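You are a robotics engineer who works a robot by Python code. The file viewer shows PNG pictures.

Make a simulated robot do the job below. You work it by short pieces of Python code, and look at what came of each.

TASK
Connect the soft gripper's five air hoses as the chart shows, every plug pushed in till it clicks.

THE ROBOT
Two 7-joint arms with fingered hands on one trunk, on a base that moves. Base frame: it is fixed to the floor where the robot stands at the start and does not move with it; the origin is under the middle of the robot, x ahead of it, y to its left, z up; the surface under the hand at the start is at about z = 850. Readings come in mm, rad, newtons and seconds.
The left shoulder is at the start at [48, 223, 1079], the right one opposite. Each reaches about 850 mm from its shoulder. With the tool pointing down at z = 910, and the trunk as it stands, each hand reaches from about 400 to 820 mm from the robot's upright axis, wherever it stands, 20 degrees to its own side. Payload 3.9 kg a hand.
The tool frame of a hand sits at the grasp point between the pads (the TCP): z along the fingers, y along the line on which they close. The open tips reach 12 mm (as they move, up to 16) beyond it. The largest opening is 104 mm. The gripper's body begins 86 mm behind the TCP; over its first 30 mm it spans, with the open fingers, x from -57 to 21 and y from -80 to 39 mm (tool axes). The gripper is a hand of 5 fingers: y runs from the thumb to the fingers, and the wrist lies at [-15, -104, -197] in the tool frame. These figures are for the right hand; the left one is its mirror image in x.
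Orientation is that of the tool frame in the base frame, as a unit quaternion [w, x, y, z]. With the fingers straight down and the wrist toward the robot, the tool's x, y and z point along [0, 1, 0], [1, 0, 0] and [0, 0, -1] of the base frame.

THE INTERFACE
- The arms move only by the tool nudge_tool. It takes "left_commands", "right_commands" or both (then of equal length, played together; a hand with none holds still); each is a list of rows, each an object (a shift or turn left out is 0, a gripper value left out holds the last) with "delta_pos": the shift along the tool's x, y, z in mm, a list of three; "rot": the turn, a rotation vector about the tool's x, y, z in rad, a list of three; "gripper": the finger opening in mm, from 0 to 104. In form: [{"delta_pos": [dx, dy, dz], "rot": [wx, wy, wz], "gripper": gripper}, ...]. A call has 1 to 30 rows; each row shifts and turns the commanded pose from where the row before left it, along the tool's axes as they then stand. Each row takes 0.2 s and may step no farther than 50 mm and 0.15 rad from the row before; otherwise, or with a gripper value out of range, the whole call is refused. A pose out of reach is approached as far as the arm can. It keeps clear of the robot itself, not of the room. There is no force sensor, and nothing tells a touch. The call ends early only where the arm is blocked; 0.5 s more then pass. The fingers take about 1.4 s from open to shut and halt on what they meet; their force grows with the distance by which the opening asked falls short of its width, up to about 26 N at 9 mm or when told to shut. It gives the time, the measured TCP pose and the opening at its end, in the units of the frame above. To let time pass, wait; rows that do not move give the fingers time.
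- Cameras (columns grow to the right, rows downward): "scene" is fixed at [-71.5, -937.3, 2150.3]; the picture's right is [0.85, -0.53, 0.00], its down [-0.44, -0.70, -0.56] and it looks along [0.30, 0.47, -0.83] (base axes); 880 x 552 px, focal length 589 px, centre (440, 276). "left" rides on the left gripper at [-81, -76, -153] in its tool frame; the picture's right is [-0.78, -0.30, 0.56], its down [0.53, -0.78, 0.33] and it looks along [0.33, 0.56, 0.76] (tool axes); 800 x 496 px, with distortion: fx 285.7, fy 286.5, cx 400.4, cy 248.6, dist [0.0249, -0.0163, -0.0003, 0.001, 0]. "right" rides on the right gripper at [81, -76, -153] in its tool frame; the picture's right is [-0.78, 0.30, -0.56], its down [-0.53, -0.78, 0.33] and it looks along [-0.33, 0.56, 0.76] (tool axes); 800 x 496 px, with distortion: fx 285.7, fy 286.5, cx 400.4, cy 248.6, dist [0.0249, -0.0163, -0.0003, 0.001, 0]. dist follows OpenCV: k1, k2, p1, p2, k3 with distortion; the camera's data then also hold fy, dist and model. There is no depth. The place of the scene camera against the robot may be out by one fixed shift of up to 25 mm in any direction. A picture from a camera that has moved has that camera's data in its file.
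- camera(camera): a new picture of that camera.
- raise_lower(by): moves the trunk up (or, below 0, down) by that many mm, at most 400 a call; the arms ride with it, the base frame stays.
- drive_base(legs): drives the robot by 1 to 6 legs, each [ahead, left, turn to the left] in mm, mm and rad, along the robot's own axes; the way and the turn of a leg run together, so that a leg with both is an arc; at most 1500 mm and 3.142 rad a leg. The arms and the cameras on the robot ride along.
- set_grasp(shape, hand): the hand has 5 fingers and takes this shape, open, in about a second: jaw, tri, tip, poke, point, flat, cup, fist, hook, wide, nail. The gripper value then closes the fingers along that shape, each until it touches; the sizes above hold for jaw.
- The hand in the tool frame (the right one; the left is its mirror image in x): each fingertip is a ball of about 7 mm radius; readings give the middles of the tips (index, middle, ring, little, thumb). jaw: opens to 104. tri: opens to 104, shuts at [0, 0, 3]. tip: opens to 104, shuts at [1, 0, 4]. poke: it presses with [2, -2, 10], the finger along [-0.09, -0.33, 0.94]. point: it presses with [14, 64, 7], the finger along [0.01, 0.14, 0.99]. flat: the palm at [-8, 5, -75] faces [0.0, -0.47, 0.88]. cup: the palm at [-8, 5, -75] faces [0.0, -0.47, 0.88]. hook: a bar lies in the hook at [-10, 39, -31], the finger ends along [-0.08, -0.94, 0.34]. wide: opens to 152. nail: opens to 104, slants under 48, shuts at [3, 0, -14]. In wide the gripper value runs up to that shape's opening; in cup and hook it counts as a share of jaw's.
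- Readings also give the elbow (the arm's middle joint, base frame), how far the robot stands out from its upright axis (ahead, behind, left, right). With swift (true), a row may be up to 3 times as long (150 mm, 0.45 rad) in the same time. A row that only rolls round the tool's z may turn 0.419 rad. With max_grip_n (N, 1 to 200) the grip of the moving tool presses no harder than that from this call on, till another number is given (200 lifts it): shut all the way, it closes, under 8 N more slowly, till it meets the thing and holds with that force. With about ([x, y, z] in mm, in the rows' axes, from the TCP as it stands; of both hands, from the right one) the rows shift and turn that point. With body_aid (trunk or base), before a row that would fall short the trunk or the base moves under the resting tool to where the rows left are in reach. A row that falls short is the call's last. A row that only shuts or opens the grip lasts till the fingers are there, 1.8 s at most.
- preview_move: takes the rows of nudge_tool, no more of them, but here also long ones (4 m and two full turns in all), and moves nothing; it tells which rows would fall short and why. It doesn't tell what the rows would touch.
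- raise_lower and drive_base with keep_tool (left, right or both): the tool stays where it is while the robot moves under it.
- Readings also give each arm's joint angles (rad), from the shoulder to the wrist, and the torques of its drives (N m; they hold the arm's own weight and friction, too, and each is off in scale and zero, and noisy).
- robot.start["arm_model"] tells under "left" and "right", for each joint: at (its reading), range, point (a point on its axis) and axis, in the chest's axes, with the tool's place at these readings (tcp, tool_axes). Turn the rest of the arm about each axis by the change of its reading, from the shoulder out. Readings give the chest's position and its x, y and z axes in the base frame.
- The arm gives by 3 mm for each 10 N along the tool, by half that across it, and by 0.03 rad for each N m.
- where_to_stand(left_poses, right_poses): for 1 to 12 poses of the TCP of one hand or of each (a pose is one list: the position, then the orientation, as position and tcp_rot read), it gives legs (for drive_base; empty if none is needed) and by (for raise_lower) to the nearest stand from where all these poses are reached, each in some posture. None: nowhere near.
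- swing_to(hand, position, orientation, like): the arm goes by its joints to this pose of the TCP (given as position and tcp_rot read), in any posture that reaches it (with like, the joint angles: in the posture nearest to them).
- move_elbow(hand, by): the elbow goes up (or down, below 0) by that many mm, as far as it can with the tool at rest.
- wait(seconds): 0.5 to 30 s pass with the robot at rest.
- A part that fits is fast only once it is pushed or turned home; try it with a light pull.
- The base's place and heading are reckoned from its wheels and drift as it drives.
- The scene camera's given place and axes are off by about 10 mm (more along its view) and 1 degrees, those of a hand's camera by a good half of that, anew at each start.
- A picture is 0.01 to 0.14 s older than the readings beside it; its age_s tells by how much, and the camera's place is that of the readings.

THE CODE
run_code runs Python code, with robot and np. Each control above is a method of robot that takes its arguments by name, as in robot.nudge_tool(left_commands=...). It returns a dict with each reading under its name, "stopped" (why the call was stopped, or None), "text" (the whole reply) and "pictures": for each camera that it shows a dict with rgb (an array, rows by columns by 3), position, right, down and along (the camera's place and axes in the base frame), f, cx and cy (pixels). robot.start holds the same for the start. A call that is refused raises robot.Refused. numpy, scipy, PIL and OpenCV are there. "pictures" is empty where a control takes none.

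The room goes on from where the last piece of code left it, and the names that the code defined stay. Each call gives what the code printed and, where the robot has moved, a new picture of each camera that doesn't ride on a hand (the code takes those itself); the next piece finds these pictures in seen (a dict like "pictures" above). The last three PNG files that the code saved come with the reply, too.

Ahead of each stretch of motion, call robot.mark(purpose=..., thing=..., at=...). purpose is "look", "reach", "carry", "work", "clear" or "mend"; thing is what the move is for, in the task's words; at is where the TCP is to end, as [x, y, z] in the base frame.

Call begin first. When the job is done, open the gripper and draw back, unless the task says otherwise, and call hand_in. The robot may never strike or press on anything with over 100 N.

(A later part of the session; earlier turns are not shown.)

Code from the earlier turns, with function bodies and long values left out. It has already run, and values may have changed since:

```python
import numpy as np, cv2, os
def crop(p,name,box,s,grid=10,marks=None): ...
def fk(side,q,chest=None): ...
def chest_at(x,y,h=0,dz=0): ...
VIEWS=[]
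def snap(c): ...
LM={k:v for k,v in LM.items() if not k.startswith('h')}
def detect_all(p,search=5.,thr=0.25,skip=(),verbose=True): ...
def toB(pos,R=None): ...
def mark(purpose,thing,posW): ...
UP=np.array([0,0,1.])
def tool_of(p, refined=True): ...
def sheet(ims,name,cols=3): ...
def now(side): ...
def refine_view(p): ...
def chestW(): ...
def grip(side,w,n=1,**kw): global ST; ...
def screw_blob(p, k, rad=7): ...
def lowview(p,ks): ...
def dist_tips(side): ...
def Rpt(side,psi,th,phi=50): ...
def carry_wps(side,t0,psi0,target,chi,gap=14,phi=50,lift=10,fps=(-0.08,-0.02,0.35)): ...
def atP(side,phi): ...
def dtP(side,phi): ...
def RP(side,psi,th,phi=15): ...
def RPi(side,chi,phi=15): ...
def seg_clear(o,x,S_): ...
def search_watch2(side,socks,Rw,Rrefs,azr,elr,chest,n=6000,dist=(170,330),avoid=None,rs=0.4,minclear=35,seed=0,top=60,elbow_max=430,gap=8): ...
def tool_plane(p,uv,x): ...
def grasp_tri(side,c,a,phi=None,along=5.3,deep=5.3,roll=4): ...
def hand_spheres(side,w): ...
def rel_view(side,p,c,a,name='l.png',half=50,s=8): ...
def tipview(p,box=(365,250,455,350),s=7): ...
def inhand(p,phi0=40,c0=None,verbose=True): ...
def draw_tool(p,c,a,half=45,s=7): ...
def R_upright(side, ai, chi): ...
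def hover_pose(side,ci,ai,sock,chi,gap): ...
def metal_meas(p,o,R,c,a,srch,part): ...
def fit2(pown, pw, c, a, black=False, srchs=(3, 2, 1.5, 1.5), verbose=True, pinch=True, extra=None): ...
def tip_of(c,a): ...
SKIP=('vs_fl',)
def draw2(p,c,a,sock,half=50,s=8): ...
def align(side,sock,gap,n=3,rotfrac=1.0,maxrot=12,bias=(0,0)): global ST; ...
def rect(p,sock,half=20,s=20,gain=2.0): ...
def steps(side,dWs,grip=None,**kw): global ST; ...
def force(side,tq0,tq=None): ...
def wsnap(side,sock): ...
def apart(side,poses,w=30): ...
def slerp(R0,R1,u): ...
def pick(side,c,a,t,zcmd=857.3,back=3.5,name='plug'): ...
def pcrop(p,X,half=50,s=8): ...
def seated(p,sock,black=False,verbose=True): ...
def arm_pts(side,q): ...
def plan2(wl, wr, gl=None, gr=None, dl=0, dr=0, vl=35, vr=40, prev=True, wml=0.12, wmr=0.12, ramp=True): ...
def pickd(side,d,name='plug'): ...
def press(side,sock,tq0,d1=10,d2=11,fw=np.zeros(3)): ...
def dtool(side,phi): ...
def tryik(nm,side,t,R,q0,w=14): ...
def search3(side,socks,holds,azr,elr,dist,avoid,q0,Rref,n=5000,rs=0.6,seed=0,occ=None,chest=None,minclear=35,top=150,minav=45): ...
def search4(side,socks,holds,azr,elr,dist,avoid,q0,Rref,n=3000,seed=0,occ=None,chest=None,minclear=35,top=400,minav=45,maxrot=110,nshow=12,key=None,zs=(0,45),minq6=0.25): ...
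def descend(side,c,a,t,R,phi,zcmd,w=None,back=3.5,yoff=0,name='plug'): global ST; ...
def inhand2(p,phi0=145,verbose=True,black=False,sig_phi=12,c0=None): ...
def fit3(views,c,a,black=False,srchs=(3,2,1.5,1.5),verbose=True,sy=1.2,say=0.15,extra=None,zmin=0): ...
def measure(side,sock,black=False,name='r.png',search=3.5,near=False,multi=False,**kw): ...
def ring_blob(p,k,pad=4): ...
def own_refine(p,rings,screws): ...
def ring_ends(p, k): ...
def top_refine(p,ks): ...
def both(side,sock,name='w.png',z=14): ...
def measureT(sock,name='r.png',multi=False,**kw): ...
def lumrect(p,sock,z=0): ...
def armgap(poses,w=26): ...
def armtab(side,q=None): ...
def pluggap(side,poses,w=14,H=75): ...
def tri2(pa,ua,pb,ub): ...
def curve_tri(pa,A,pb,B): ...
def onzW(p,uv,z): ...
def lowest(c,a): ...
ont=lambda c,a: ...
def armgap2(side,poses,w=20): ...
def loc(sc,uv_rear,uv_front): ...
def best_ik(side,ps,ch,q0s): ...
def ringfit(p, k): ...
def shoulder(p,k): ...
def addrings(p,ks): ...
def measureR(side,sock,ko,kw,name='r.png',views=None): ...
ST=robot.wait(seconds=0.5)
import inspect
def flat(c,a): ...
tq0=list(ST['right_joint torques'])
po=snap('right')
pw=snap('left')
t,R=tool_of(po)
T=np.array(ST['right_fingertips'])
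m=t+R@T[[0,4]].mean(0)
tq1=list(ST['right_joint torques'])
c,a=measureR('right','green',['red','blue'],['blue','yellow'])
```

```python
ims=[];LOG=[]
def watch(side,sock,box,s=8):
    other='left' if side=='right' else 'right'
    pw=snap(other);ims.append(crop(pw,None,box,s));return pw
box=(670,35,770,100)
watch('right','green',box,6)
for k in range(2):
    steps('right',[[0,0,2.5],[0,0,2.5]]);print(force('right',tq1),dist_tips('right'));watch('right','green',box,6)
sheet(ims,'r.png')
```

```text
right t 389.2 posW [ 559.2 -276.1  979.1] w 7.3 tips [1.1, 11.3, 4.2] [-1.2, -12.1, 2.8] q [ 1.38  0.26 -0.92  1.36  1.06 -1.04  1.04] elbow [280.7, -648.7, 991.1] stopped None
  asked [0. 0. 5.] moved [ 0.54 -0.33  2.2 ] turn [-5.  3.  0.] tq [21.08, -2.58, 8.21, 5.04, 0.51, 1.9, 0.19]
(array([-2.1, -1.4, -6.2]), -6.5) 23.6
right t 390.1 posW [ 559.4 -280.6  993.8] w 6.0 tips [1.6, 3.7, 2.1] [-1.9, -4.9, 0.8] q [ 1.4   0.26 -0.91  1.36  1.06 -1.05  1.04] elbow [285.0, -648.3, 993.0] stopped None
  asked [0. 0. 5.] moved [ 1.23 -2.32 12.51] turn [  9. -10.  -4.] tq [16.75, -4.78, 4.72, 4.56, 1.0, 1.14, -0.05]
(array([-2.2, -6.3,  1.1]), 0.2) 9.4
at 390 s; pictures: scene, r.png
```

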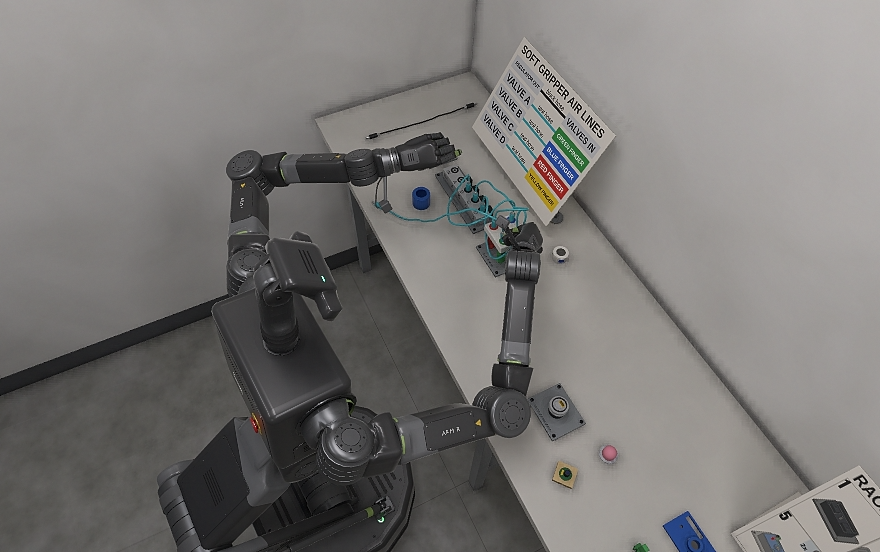

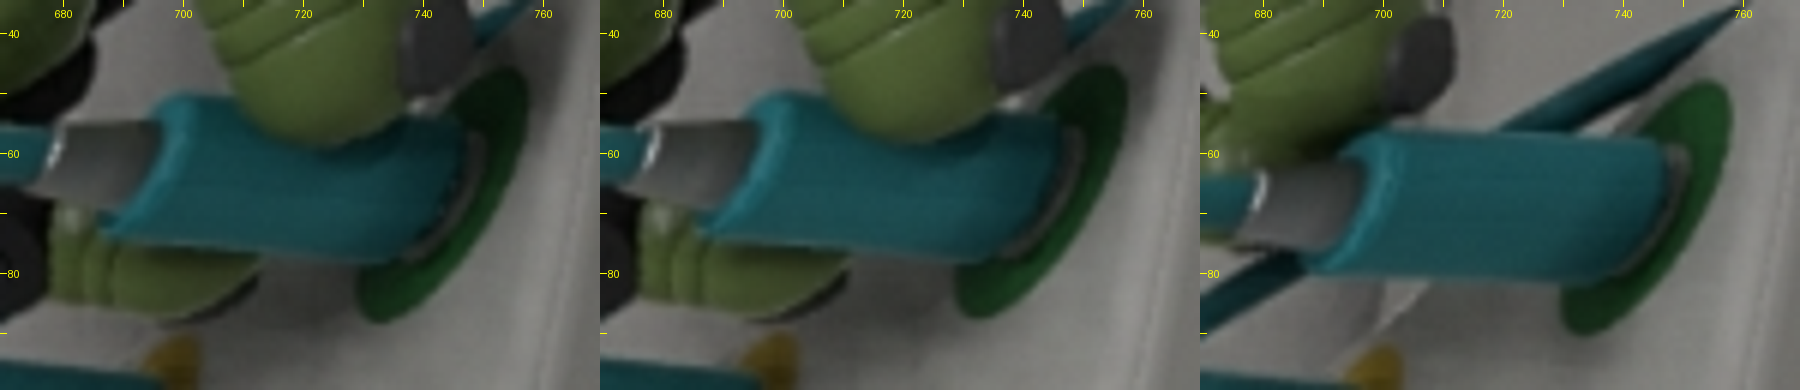

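```python
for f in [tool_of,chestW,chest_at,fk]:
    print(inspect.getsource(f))
rows=[]
last=None
for p in VIEWS:
    st=p.get('state')
    if not st or p['cam']=='scene': continue
    for sd in('left','right'):
        if sd+'_position' not in st: continue
        pos=np.array(st[sd+'_position'])
        ds={k:np.linalg.norm(pos[:2]-toB(LM[k])[:2]) for k in['A','B','C','D','red','blue','yellow','green']}
        k=min(ds,key=ds.get)
        if ds[k]<18 and pos[2]-LM[k][2]<45:
            T=np.array(st[sd+'_fingertips']);rows.append((p['id'],p['cam'],st['t'],sd,k,round(pos[2]-LM[k][2],1),round(np.linalg.norm(T[0]-T[4]),1),st[sd+'_joint torques']))
for r in rows: print(r)
```

```text
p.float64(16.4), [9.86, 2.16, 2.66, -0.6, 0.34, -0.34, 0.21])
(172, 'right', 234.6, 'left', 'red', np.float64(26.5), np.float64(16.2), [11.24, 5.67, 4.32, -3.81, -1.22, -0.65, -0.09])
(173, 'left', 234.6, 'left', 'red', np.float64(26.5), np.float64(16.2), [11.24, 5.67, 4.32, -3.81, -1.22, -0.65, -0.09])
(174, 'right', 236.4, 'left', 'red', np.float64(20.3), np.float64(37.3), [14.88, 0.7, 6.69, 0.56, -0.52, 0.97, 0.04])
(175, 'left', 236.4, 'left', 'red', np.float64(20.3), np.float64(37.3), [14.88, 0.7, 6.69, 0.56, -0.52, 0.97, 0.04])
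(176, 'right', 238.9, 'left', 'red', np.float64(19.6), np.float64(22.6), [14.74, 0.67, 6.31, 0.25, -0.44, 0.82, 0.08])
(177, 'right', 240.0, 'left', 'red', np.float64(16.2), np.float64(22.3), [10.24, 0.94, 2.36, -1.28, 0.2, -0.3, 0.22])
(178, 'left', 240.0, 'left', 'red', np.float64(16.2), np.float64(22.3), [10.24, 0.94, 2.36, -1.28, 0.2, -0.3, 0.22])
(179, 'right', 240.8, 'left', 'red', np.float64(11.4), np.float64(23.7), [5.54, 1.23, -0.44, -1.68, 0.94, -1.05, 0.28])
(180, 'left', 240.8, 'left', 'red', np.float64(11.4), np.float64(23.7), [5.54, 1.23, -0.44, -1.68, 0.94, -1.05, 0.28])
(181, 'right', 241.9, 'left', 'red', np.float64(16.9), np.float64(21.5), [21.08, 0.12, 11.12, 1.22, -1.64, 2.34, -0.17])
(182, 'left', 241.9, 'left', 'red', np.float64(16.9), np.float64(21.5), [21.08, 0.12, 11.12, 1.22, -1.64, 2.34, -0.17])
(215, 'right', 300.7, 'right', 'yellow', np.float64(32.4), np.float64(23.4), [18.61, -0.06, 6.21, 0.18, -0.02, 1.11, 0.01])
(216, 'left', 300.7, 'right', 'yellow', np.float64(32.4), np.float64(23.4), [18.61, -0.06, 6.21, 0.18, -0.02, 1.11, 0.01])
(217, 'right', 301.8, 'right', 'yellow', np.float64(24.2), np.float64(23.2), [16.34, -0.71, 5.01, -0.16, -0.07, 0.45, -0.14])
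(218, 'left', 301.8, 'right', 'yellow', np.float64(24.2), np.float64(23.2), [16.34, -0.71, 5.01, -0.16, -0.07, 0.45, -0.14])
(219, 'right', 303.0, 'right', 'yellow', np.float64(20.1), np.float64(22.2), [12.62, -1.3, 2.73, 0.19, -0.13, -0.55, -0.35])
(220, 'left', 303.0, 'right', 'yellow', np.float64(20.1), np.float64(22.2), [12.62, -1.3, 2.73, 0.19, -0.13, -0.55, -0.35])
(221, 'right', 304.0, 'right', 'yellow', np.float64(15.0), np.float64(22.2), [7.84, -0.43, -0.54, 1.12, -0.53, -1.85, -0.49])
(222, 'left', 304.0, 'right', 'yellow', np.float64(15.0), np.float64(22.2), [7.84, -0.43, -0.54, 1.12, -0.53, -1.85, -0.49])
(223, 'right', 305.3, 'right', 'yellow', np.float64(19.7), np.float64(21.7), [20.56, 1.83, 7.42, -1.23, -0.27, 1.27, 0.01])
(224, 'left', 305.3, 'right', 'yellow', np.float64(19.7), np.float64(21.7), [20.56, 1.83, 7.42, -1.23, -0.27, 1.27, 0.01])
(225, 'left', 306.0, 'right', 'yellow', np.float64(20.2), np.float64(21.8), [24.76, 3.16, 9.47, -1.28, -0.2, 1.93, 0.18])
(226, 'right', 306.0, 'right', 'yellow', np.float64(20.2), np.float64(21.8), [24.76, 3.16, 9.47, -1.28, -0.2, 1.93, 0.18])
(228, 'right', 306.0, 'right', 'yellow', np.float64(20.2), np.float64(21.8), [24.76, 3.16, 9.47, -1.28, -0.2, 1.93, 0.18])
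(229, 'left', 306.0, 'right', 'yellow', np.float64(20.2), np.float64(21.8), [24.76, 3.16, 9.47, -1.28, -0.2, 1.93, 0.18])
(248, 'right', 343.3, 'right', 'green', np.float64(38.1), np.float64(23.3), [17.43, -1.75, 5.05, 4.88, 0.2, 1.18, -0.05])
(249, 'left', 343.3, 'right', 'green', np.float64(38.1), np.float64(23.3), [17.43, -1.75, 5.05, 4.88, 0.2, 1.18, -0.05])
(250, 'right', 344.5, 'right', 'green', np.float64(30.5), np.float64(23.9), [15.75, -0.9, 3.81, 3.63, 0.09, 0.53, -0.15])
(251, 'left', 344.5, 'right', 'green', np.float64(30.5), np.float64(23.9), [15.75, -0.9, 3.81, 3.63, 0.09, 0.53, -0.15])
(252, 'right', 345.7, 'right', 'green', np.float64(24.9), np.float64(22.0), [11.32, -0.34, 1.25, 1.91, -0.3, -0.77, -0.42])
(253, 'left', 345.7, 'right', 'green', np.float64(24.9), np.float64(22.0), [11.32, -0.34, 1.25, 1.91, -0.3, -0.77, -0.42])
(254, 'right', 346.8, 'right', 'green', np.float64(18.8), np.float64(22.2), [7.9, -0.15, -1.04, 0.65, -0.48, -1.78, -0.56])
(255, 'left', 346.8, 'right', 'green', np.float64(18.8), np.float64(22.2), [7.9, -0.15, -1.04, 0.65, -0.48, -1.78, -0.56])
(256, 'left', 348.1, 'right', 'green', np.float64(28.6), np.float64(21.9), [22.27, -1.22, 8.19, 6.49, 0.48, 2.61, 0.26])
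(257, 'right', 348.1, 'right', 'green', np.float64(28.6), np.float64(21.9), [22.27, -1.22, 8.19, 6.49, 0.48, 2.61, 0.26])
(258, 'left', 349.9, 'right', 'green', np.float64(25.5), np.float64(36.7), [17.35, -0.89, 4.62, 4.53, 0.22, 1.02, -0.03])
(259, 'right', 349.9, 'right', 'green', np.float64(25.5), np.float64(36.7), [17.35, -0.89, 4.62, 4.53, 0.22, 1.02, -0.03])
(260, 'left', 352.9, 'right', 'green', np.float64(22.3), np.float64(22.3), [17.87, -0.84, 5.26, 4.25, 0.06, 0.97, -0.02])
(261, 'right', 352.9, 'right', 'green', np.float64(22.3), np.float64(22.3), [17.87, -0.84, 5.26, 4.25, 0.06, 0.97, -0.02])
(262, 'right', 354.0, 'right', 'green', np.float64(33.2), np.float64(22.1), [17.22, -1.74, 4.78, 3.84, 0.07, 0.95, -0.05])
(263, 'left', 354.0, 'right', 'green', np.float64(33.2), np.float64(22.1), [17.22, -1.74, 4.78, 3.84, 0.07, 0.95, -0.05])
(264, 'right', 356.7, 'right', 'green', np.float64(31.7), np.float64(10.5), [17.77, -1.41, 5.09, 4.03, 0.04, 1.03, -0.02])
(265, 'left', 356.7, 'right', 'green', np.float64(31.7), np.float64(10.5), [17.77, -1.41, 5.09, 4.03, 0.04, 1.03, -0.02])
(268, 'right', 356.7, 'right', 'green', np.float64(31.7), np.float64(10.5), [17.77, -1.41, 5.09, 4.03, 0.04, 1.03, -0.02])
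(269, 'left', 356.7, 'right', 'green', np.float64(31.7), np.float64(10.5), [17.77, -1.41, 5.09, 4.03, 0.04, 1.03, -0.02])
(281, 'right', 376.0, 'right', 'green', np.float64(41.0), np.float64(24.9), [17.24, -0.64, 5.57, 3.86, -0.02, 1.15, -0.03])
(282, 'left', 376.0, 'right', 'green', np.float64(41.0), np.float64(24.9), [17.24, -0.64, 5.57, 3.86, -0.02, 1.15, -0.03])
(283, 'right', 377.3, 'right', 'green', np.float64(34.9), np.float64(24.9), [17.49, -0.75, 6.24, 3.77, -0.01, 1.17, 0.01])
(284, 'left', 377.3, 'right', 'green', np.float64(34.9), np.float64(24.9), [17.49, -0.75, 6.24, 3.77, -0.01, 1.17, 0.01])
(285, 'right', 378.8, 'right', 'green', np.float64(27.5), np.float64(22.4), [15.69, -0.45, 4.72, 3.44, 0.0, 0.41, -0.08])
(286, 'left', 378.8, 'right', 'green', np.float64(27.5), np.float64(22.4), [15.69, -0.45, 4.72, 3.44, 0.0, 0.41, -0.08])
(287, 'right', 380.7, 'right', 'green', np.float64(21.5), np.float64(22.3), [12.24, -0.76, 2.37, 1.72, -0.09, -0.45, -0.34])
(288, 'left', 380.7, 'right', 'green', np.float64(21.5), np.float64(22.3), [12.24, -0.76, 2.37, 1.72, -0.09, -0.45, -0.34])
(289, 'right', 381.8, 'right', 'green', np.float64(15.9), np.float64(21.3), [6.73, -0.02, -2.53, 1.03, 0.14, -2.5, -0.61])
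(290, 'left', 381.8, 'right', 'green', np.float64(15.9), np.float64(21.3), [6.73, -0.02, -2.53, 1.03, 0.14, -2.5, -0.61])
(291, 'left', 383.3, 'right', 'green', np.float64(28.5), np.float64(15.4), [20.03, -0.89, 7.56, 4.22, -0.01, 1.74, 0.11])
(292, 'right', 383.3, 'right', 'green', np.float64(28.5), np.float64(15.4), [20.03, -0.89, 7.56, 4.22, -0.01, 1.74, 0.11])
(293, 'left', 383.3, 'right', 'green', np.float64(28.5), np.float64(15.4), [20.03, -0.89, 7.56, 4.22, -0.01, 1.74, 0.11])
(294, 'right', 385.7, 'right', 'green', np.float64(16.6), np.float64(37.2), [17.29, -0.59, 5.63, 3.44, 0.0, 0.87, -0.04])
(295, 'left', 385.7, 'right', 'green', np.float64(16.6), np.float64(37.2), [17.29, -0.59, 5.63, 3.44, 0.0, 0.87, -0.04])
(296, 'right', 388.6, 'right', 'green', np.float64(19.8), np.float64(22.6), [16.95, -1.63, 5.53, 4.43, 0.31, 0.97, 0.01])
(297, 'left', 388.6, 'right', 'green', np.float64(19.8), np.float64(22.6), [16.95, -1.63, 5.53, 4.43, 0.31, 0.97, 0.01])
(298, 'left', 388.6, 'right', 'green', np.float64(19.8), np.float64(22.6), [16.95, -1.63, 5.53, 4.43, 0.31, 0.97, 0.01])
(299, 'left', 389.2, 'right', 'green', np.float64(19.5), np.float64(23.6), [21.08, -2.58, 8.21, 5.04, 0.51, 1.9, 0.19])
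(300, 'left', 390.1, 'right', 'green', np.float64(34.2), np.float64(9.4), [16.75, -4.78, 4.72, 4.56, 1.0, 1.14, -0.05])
at 390 s; pictures: none, as the robot has not moved
```

```python
def fhist(st,sd,tqr):
    global ST
    keep=ST;ST=st
    try: F=force(sd,tqr)
    finally: ST=keep
    return F
ep=None;seen_t=set()
for r in rows:
    i,cam,tt,sd,k,h,D,tq=r
    if (tt,sd) in seen_t: continue
    seen_t.add((tt,sd))
    if ep is None or ep[0]!=(sd,k): ep=((sd,k),tq);print('---',sd,k)
    try: F=fhist(VIEWS[i]['state'],sd,ep[1])
    except Exception as e: F=str(e)
    print(i,tt,'h',h,'D',D,'F',F)
```

```text
--- left D
9 15.7 h 40.8 D 7.3 F (array([0., 0., 0.]), -0.0)
16 27.4 h 44.6 D 19.1 F (array([ 3.2, -0.4, -0.4]), 0.3)
27 49.7 h 43.2 D 24.5 F (array([ 2.6, -0.5,  0.4]), 0.9)
48 92.1 h 35.1 D 24.5 F (array([-2.8,  0.8,  1.7]), 1.0)
50 93.4 h 29.0 D 24.2 F (array([-1.9, -0.5,  7.6]), 7.2)
54 94.6 h 31.4 D 24.2 F (array([-2.7, -0.1,  1.2]), 0.6)
56 95.7 h 26.6 D 24.0 F (array([-5.2,  0.6,  6.3]), 5.0)
58 97.0 h 19.5 D 21.7 F (array([-6.8,  0.7, 11.7]), 10.0)
60 98.1 h 14.5 D 21.1 F (array([-6.7,  2.2, 14.5]), 12.7)
62 98.4 h 14.1 D 21.1 F (array([-4.5,  1.4, 16.9]), 15.7)
63 99.2 h 17.3 D 22.1 F (array([-3.7,  2.5,  3.2]), 2.2)
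64 99.9 h 18.5 D 21.1 F (array([-3.5,  1.9, -4.9]), -5.9)
--- left C
73 117.4 h 41.2 D 24.4 F (array([0., 0., 0.]), -0.0)
75 118.1 h 33.4 D 24.4 F (array([ 4.2, -0.8, -1.1]), 0.0)
77 119.2 h 28.0 D 23.6 F (array([ 0.4, -0.2,  3.3]), 3.4)
79 121.4 h 18.0 D 21.3 F (array([ 5.9, -1.2, 10.8]), 12.5)
81 122.7 h 21.9 D 21.0 F (array([ 3.8, -1.7, -2.1]), -1.0)
82 123.7 h 21.7 D 22.2 F (array([ 3.3, -1.9, -6.9]), -5.9)
83 125.2 h 16.7 D 21.3 F (array([ 1.2,  0.1, 10.1]), 10.4)
84 126.1 h 15.7 D 21.5 F (array([ 4. , -1. , 12.9]), 14.0)
85 128.4 h 17.4 D 43.3 F (array([ 2.7, -0.2, -0.7]), 0.0)
--- left B
92 149.8 h 40.8 D 23.8 F (array([0., 0., 0.]), -0.0)
94 150.7 h 35.2 D 23.8 F (array([ 4.9, -0.2, -1.3]), 0.0)
96 151.8 h 29.4 D 23.7 F (array([2.8, 0.5, 2.4]), 3.1)
97 153.1 h 22.8 D 22.1 F (array([3.3, 1.1, 7.7]), 8.5)
98 154.4 h 17.7 D 21.2 F (array([10.8,  0.3, 12.2]), 15.2)
99 155.0 h 16.1 D 21.2 F (array([11.4,  0.3, 15.2]), 18.4)
100 156.3 h 20.1 D 23.0 F (array([  9.1,  -1. , -11. ]), -8.4)
--- left blue
114 176.5 h 38.1 D 21.3 F (array([0., 0., 0.]), -0.0)
116 177.2 h 32.9 D 21.3 F (array([ 0.1, -0. ,  0.4]), 0.4)
118 179.1 h 26.2 D 21.4 F (array([-2.1,  0.9,  4. ]), 3.6)
120 180.7 h 16.6 D 12.3 F (array([-4.1, -0.6,  3.9]), 3.3)
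122 182.6 h 22.2 D 38.4 F (array([0.3, 0.1, 0. ]), 0.1)
124 185.2 h 29.2 D 38.4 F (array([-2.3,  1.1,  0.1]), -0.3)
126 187.6 h 29.6 D 24.4 F (array([-1.4,  0.7,  0.8]), 0.6)
128 188.5 h 27.0 D 23.3 F (array([-3.2,  0.8,  4.8]), 4.3)
130 189.8 h 20.7 D 23.3 F (array([ 3. , -1.9, 10.6]), 11.2)
132 190.9 h 15.0 D 24.4 F (array([ 0.8, -0.1, 17.8]), 17.9)
134 193.8 h 38.9 D 38.5 F (array([-0.6,  0.4, -0.2]), -0.3)
136 197.1 h 41.6 D 17.7 F (array([-2.4,  0.9,  1.7]), 1.4)
138 198.4 h 37.1 D 17.4 F (array([-0.9, -0. ,  9.6]), 9.4)
140 199.6 h 31.7 D 16.1 F (array([ 2.8, -0.7, 16.5]), 16.9)
142 200.8 h 36.9 D 15.7 F (array([-4. ,  1.1, -7.1]), -7.6)
--- left red
152 218.7 h 36.6 D 22.9 F (array([0., 0., 0.]), -0.0)
154 220.8 h 34.4 D 22.9 F (array([ 0.6,  0.2, -0.2]), -0.1)
156 225.1 h 28.2 D 21.7 F (array([-0.9, -0.2,  3.8]), 3.7)
158 225.8 h 23.7 D 21.7 F (array([ 1.6, -1.9,  4.2]), 4.5)
160 226.7 h 21.1 D 21.4 F (array([-2.2, -1.7, 10.2]), 10.0)
166 228.6 h 23.4 D 39.5 F (array([ 1.5, -0.5,  0.2]), 0.4)
168 232.1 h 41.8 D 18.4 F (array([-0.3,  0.2,  0.7]), 0.6)
170 233.4 h 32.3 D 16.4 F (array([ 0.6, -1.4,  8.7]), 8.9)
172 234.6 h 26.5 D 16.2 F (array([-5.8, -6.4,  7.1]), 6.7)
174 236.4 h 20.3 D 37.3 F (array([-0.4,  0.7,  0.3]), 0.2)
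176 238.9 h 19.6 D 22.6 F (array([-1.3,  0.9,  0.9]), 0.7)
177 240.0 h 16.2 D 22.3 F (array([-4. ,  1.2,  9.4]), 8.7)
179 240.8 h 11.4 D 23.7 F (array([-2.7,  0.9, 16.2]), 15.8)
181 241.9 h 16.9 D 21.5 F (array([-2.2,  1.4, -9.5]), -9.9)
--- right yellow
215 300.7 h 32.4 D 23.4 F (array([0., 0., 0.]), -0.0)
217 301.8 h 24.2 D 23.2 F (array([-2.1, -1.7,  3.8]), 3.3)
219 303.0 h 20.1 D 22.2 F (array([-2.2, -2.5,  9.5]), 8.9)
221 304.0 h 15.0 D 22.2 F (array([ 1.5,  0.4, 16. ]), 16.3)
223 305.3 h 19.7 D 21.7 F (array([-1.3,  2.4, -3. ]), -3.0)
225 306.0 h 20.2 D 21.8 F (array([ 1.6,  5.7, -9.7]), -8.9)
--- right green
248 343.3 h 38.1 D 23.3 F (array([0., 0., 0.]), -0.0)
250 344.5 h 30.5 D 23.9 F (array([-0.5,  0.5,  3.2]), 3.3)
252 345.7 h 24.9 D 22.0 F (array([ 0.1,  0.2, 10.4]), 10.4)
254 346.8 h 18.8 D 22.2 F (array([ 0.8, -0.6, 15.9]), 15.9)
256 348.1 h 28.6 D 21.9 F (array([-0.4,  2.3, -7.9]), -7.6)
258 349.9 h 25.5 D 36.7 F (array([0.3, 1.3, 0.5]), 0.7)
260 352.9 h 22.3 D 22.3 F (array([-0.9,  1.3, -0.3]), -0.1)
262 354.0 h 33.2 D 22.1 F (array([-2.5, -1.1,  1.1]), 0.9)
264 356.7 h 31.7 D 10.5 F (array([-2.1, -0.3,  0.2]), 0.1)
281 376.0 h 41.0 D 24.9 F (array([-2.1,  0.9,  0.3]), 0.3)
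283 377.3 h 34.9 D 24.9 F (array([-2.6,  0.8, -0.4]), -0.4)
285 378.8 h 27.5 D 22.4 F (array([-1.2,  1.5,  2.7]), 2.8)
287 380.7 h 21.5 D 22.3 F (array([-4. , -1.2,  9. ]), 8.6)
289 381.8 h 15.9 D 21.3 F (array([ 1. ,  0.6, 18.1]), 18.2)
291 383.3 h 28.5 D 15.4 F (array([-3.3,  0.8, -4.1]), -4.1)
294 385.7 h 16.6 D 37.2 F (array([-2.8,  0.8,  0.5]), 0.5)
296 388.6 h 19.8 D 22.6 F (array([-0.6,  0.1,  0.4]), 0.4)
299 389.2 h 19.5 D 23.6 F (array([-2.6, -1.2, -5.9]), -6.2)
300 390.1 h 34.2 D 9.4 F (array([-2.8, -6.2,  1.4]), 0.5)
at 390 s; pictures: none, as the robot has not moved
```

```python
def lab(im,s):
    from PIL import ImageDraw
    ImageDraw.Draw(im).text((30,im.height-16),s,fill='white');return im
ims=[lab(crop(VIEWS[i],None,(660,25,770,105),5),str(i)) for i in(253,255,256,258,260,263,288,290,295)]
sheet(ims,'g.png',3)
ims=[lab(pcrop(VIEWS[i],LM['yellow']+UP*10,40,7),str(i)) for i in(218,220,222,224,225,229)]
sheet(ims,'y.png',3)
```

```text
at 390 s; pictures: g.png, y.png
```

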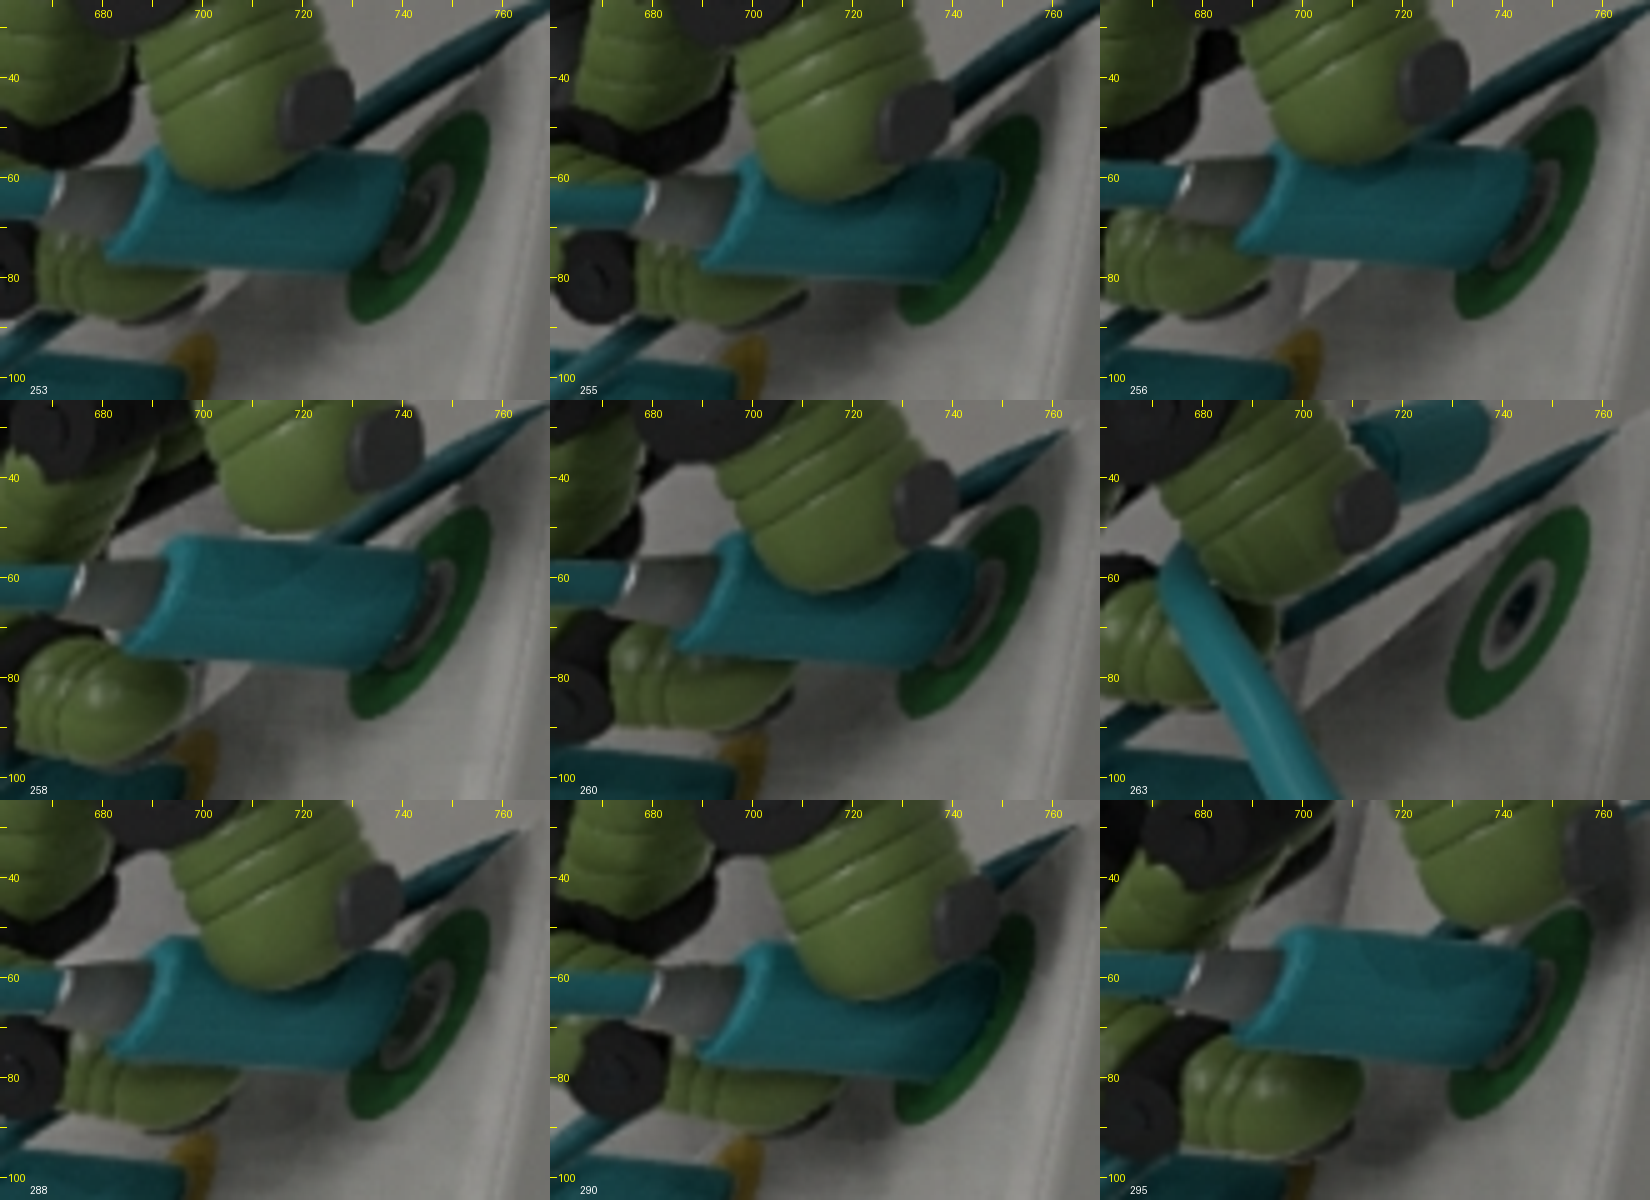

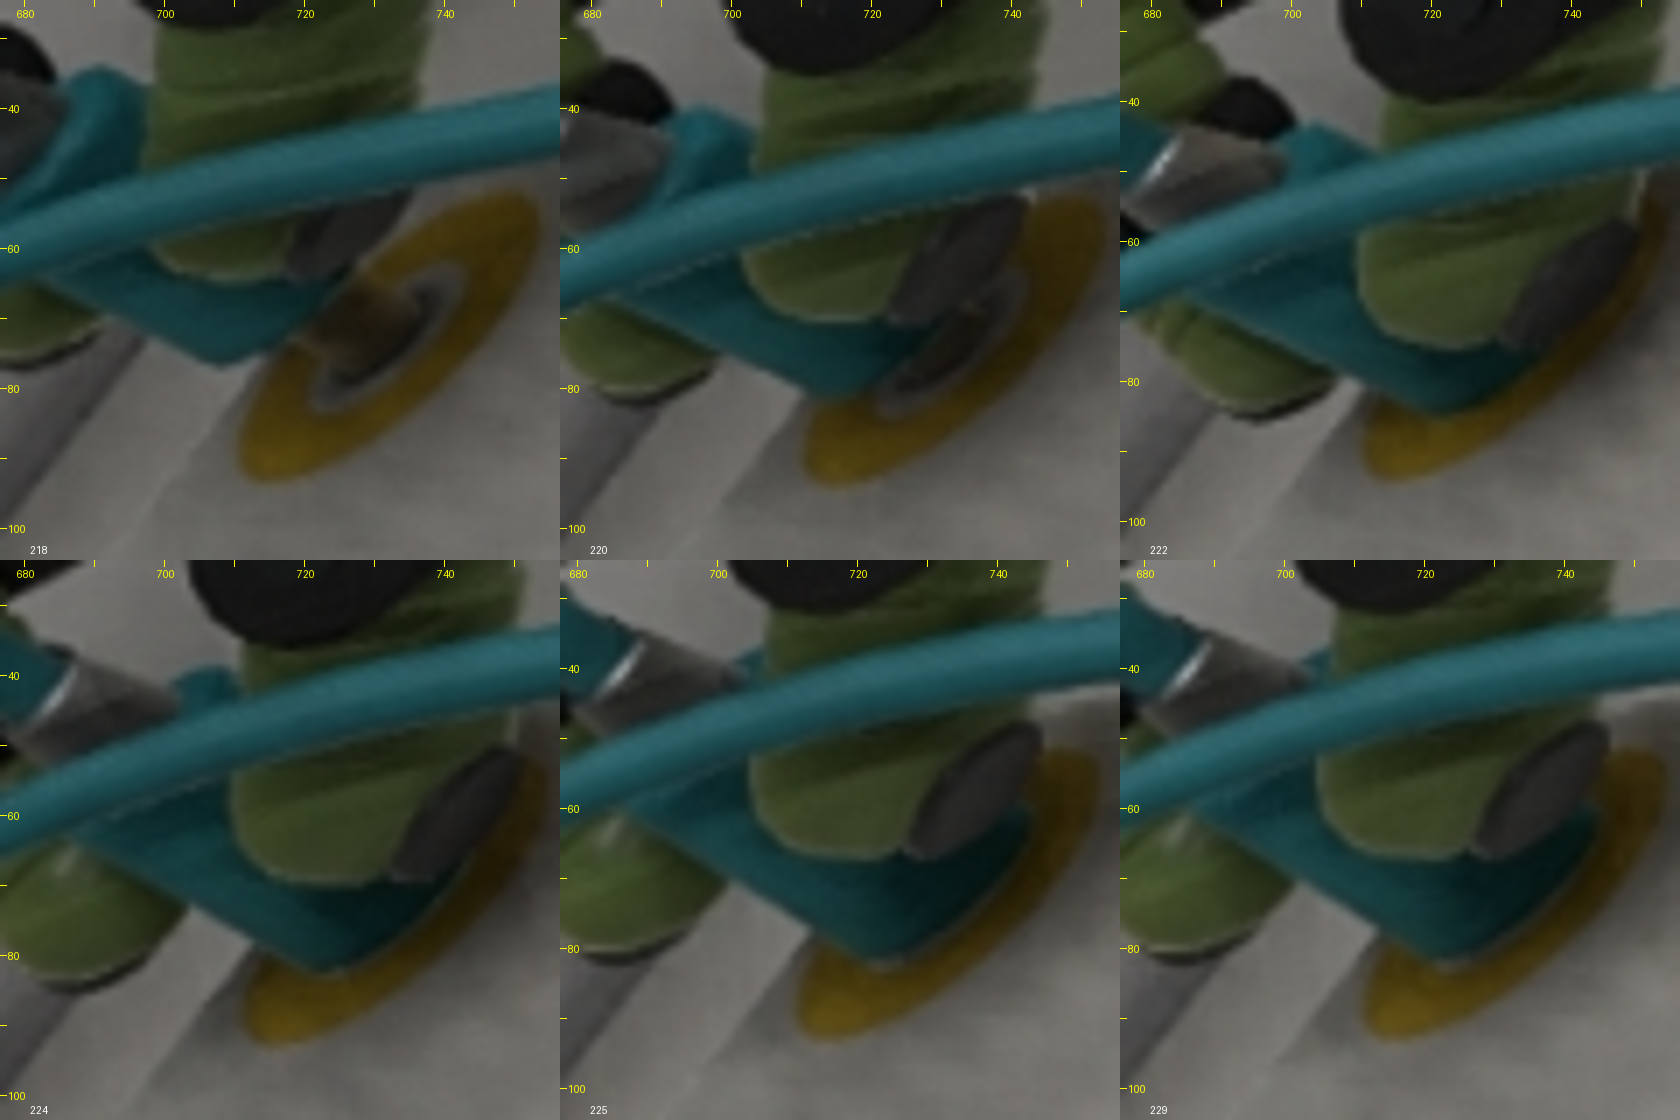

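```python
mark('mend','green hose plug',now('right')[0]-UP*14)
steps('right',[[0,0,0],[0,0,0],[0,0.4,-4],[0,0.4,-4],[0,0,-2]],grip=[14,21,21,21,21])
tq1=list(ST['right_joint torques'])
grip('right',0,n=4,max_grip_n=20);print('D',dist_tips('right'),force('right',tq1))
c,a=measureR('right','green',['red','blue'],['blue','yellow'])
```

```text
right t 392.0 posW [ 557.  -276.5  979.9] w 19.4 tips [-0.1, 18.2, 4.2] [0.0, -17.3, 2.2] q [ 1.38  0.26 -0.92  1.36  1.05 -1.03  1.04] elbow [279.3, -648.7, 988.3] stopped None
  asked [  0.    0.8 -10. ] moved [ -0.96   2.97 -14.97] turn [-5.  9.  3.] tq [17.16, -0.68, 5.63, 3.71, -0.09, 1.05, 0.02]
right t 394.0 posW [ 557.3 -276.8  979.4] w 8.2 tips [0.9, 11.5, 4.7] [0.0, -9.9, 1.6] q [ 1.38  0.26 -0.92  1.36  1.05 -1.03  1.04] elbow [279.3, -648.7, 988.3] stopped None
D 21.6 (array([-0.5, -3.4, -1.3]), -1.8)
  view 301 n 9 res [0.1 0.4 1.2 0.4 0.3 0.3 0.1 0.4 0.3] e [ 1.6 -1.   0.2] [ 0.31 -0.15 -0.2 ]
  view 302 n 2 res [0.4 0.4] e [0.  0.9 0.7] [ 0.12  0.46 -0.45]
fit n [15, 20, 0, 7] rms 0.76 axis [ 0.084 -0.076 -0.994] in tool [-0.2  0.3  6.2] phi 41.1 ay 0.045 along 2.5 out 1.9
tip-sock [ 2.23 -1.23 -9.92] tilt 6.5 D 21.6 ['OUT', 'IN', 'vs_nl', 'vs_nr', 'rs_nl', 'gs_nl', 'gs_nr', 'red', 'blue'] ['blue', 'yellow']
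at 394 s; pictures: scene, r.png
```

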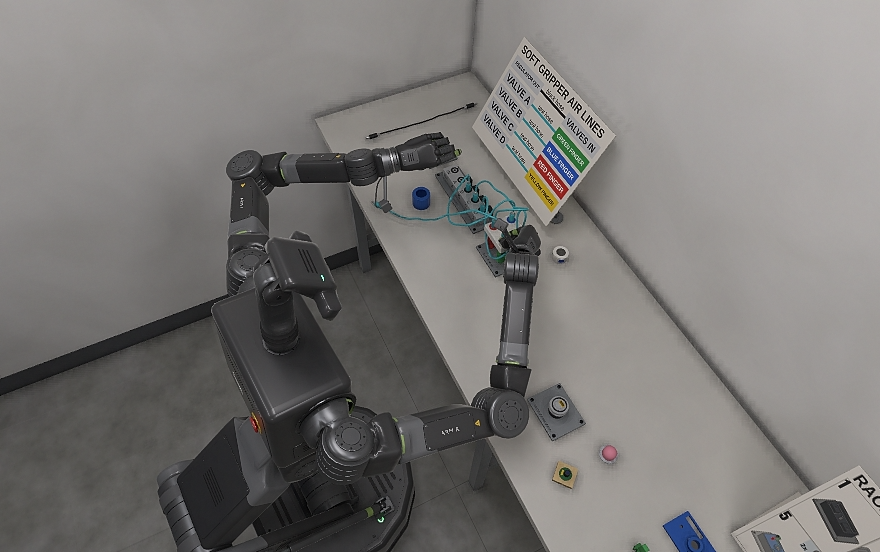

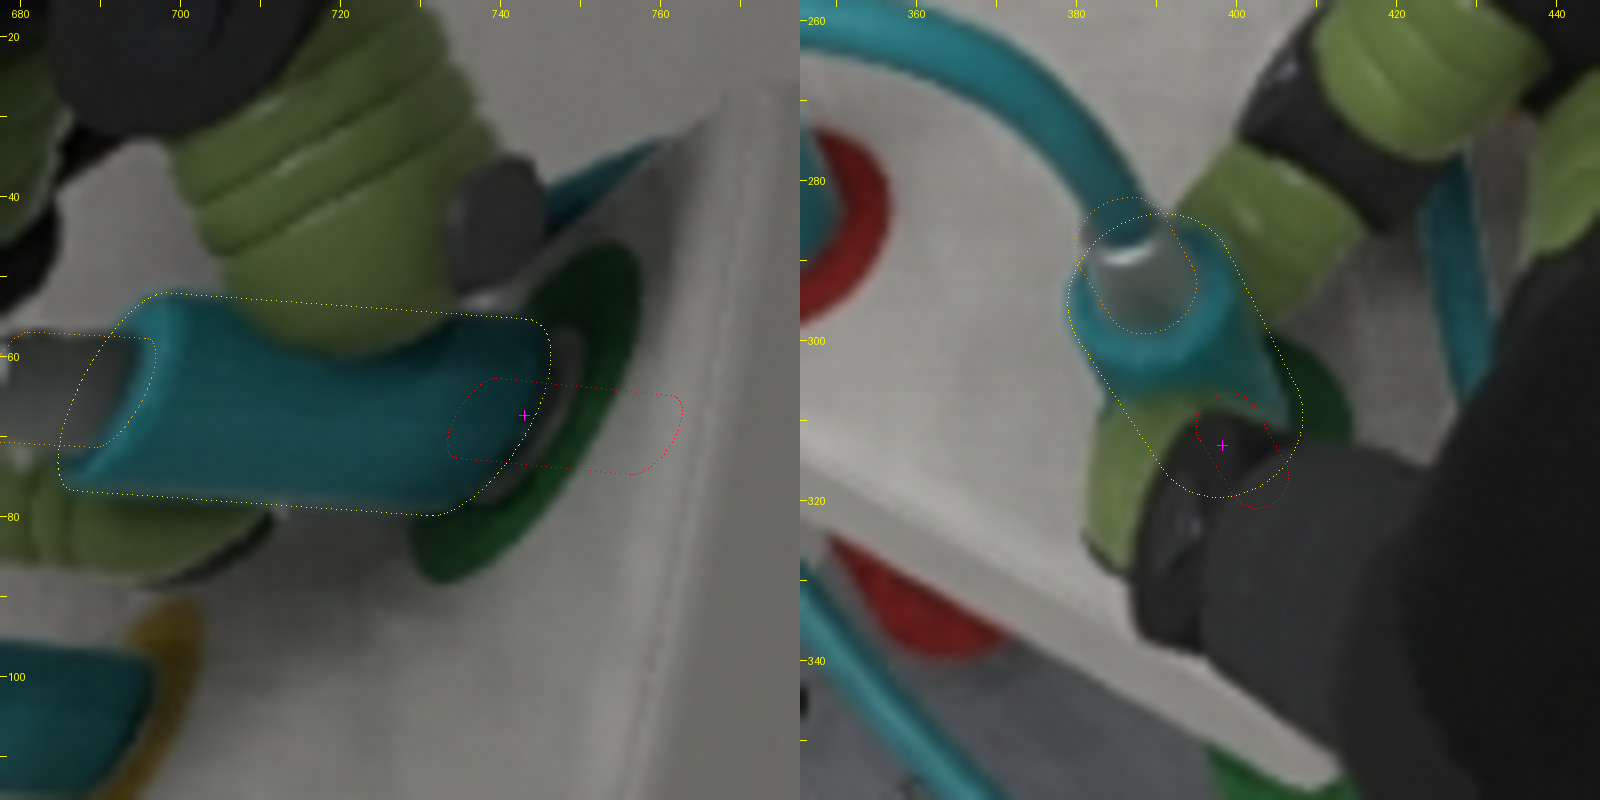

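```python
steps('right',[[0,0,0],[0.2,0.7,0],[0.2,0.6,0]],grip=[17,17,17])
tq1=list(ST['right_joint torques'])
grip('right',0,n=4,max_grip_n=20);print('D',dist_tips('right'),force('right',tq1))
c,a=measureR('right','green',['red','blue'],['blue','yellow'])
```

```text
right t 395.7 posW [ 558.5 -276.   980. ] w 20.3 tips [-0.2, 16.4, 3.2] [1.0, -16.2, 2.1] q [ 1.38  0.25 -0.92  1.36  1.05 -1.03  1.04] elbow [283.1, -646.4, 985.2] stopped None
  asked [0.4 1.3 0. ] moved [-1.8   1.86  0.37] turn [ 1. -3.  2.] tq [17.07, -1.41, 5.6, 3.79, -0.1, 1.07, 0.02]
right t 397.9 posW [ 558.4 -275.8  979.5] w 7.0 tips [0.9, 10.6, 4.3] [0.2, -11.5, 1.9] q [ 1.38  0.25 -0.92  1.36  1.05 -1.03  1.04] elbow [280.8, -647.2, 987.5] stopped None
D 22.2 (array([-0.3,  0.5, -2. ]), -2.0)
  view 303 n 10 res [0.5 0.8 1.5 0.1 1.3 1.5 0.1 0.5 0.5 0.2] e [1.3 0.5 1.2] [ 1.13 -0.9   0.99]
  view 304 n 2 res [0.4 0.3] e [-0.1  0.8  1. ] [ 0.15  0.53 -0.35]
fit n [17, 21, 0, 7] rms 0.79 axis [ 0.076 -0.068 -0.995] in tool [-0.8  0.5  4.3] phi 41.6 ay 0.035 along 1.9 out -0.0
tip-sock [ 2.04 -1.16 -9.82] tilt 5.8 D 22.2 ['OUT', 'IN', 'vs_nl', 'vs_nr', 'rs_nl', 'rs_fr', 'gs_nl', 'gs_nr', 'red', 'blue'] ['blue', 'yellow']
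at 398 s; pictures: scene, r.png
```

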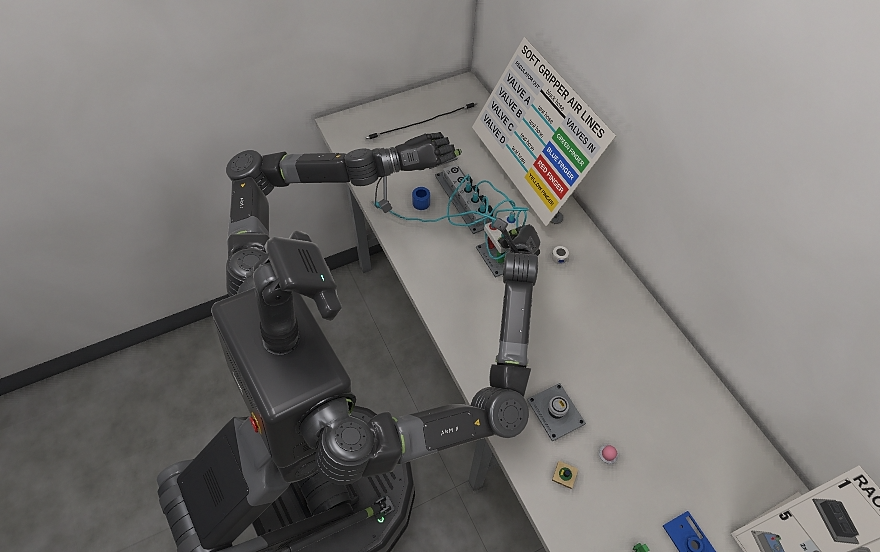

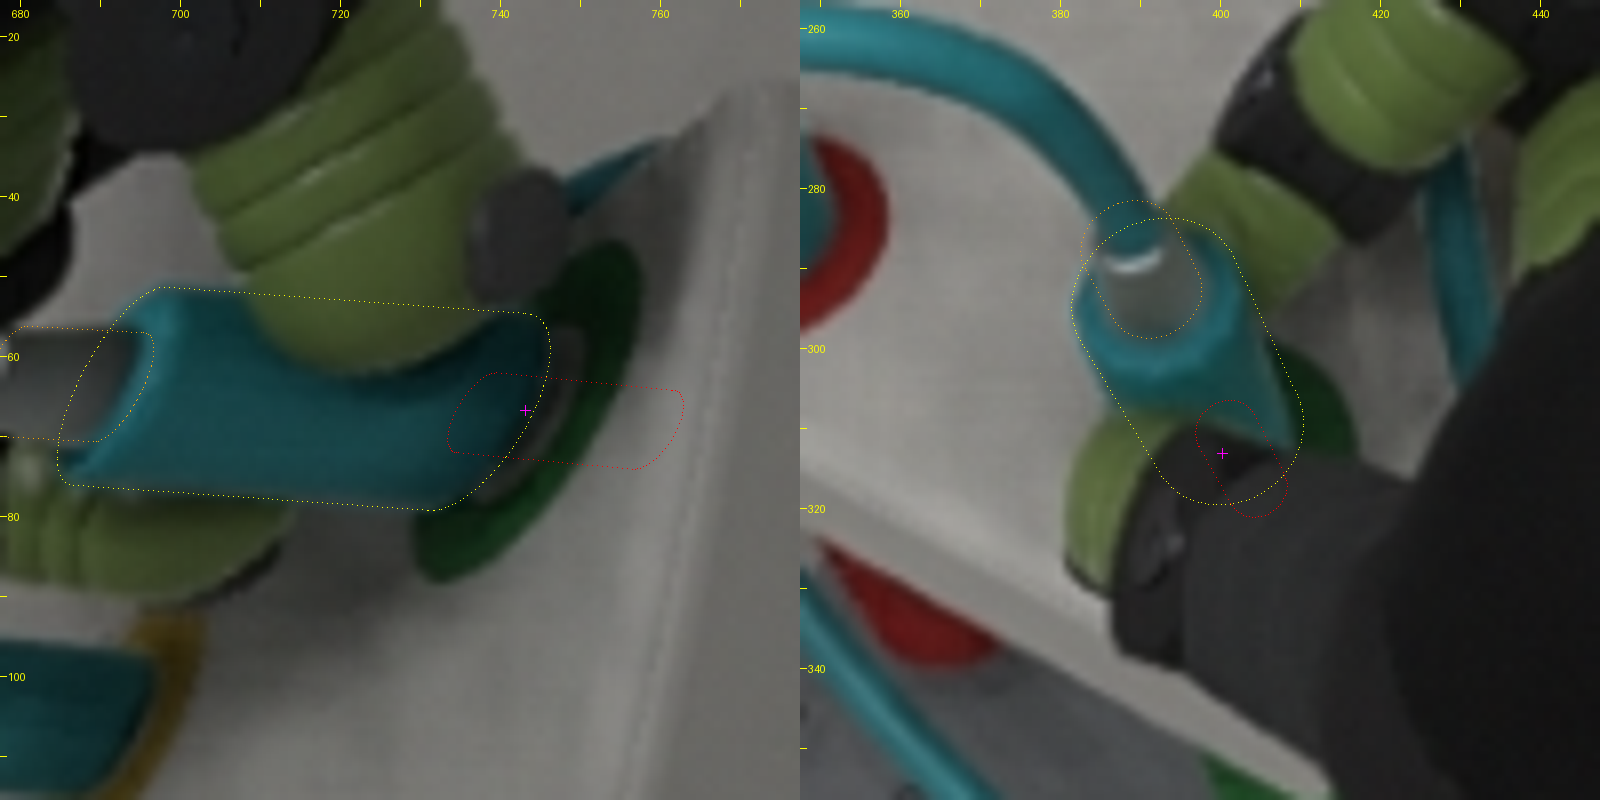

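```python
mark('work','green hose plug',now('right')[0]-UP*4)
ims=[];watch('right','green',box,6)
for dz in([-5,-5],[-3,-3],[-3,-3],[-3,-3]):
    steps('right',[[0,-0.1,z] for z in dz],max_grip_n=26);F=force('right',tq1);print(F,dist_tips('right'));watch('right','green',box,6);lab(ims[-1],str(F[0]))
    if dist_tips('right')<19: break
sheet(ims,'r.png')
```

```text
right t 398.7 posW [ 559.6 -275.1  976.5] w 6.3 tips [0.9, 10.6, 4.3] [1.1, -10.2, 2.2] q [ 1.36  0.25 -0.92  1.36  1.05 -1.02  1.03] elbow [277.4, -647.5, 985.0] stopped None
  asked [  0.   -0.2 -10. ] moved [ 2.56 -0.75 -1.68] turn [  7. -10.   0.] tq [11.77, -0.62, 2.27, 1.63, -0.13, -0.47, -0.35]
(array([-0.8, -0.4,  8.8]), 8.7) 20.9
right t 399.6 posW [ 558.8 -274.7  974.5] w 6.3 tips [0.9, 10.6, 4.3] [2.0, -10.4, 2.6] q [ 1.36  0.26 -0.92  1.36  1.04 -1.01  1.03] elbow [278.0, -648.9, 980.7] stopped None
  asked [ 0.  -0.2 -6. ] moved [-1.66 -0.64 -3.8 ] turn [ 6. -3.  0.] tq [9.51, -0.95, 0.11, 0.96, -0.2, -1.24, -0.48]
(array([-1. , -1.8, 13.1]), 12.8) 21.1
right t 400.3 posW [ 559.8 -276.1  972.1] w 6.7 tips [1.1, 12.0, 3.5] [2.8, -10.7, 2.2] q [ 1.35  0.26 -0.92  1.36  1.04 -1.    1.02] elbow [281.9, -648.2, 981.0] stopped None
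  asked [ 0.  -0.2 -6. ] moved [ 0.47  0.27 -0.71] turn [ 2. -6. -0.] tq [5.97, -0.03, -2.12, 0.53, -0.2, -2.18, -0.63]
(array([ 2.1,  0.1, 18.1]), 18.3) 22.8
right t 401.1 posW [ 557.7 -276.7  970.9] w 6.7 tips [1.1, 12.0, 3.5] [3.4, -9.8, 2.4] q [ 1.34  0.26 -0.92  1.37  1.03 -0.99  1.02] elbow [276.9, -652.6, 977.9] stopped None
  asked [ 0.  -0.2 -6. ] moved [-0.23 -2.18 -1.17] turn [ 8. -6. -1.] tq [2.96, -0.71, -4.59, 0.08, 0.06, -3.23, -0.67]
(array([ 3.6, -1.2, 23.1]), 23.1) 21.9
at 401 s; pictures: scene, r.png
```

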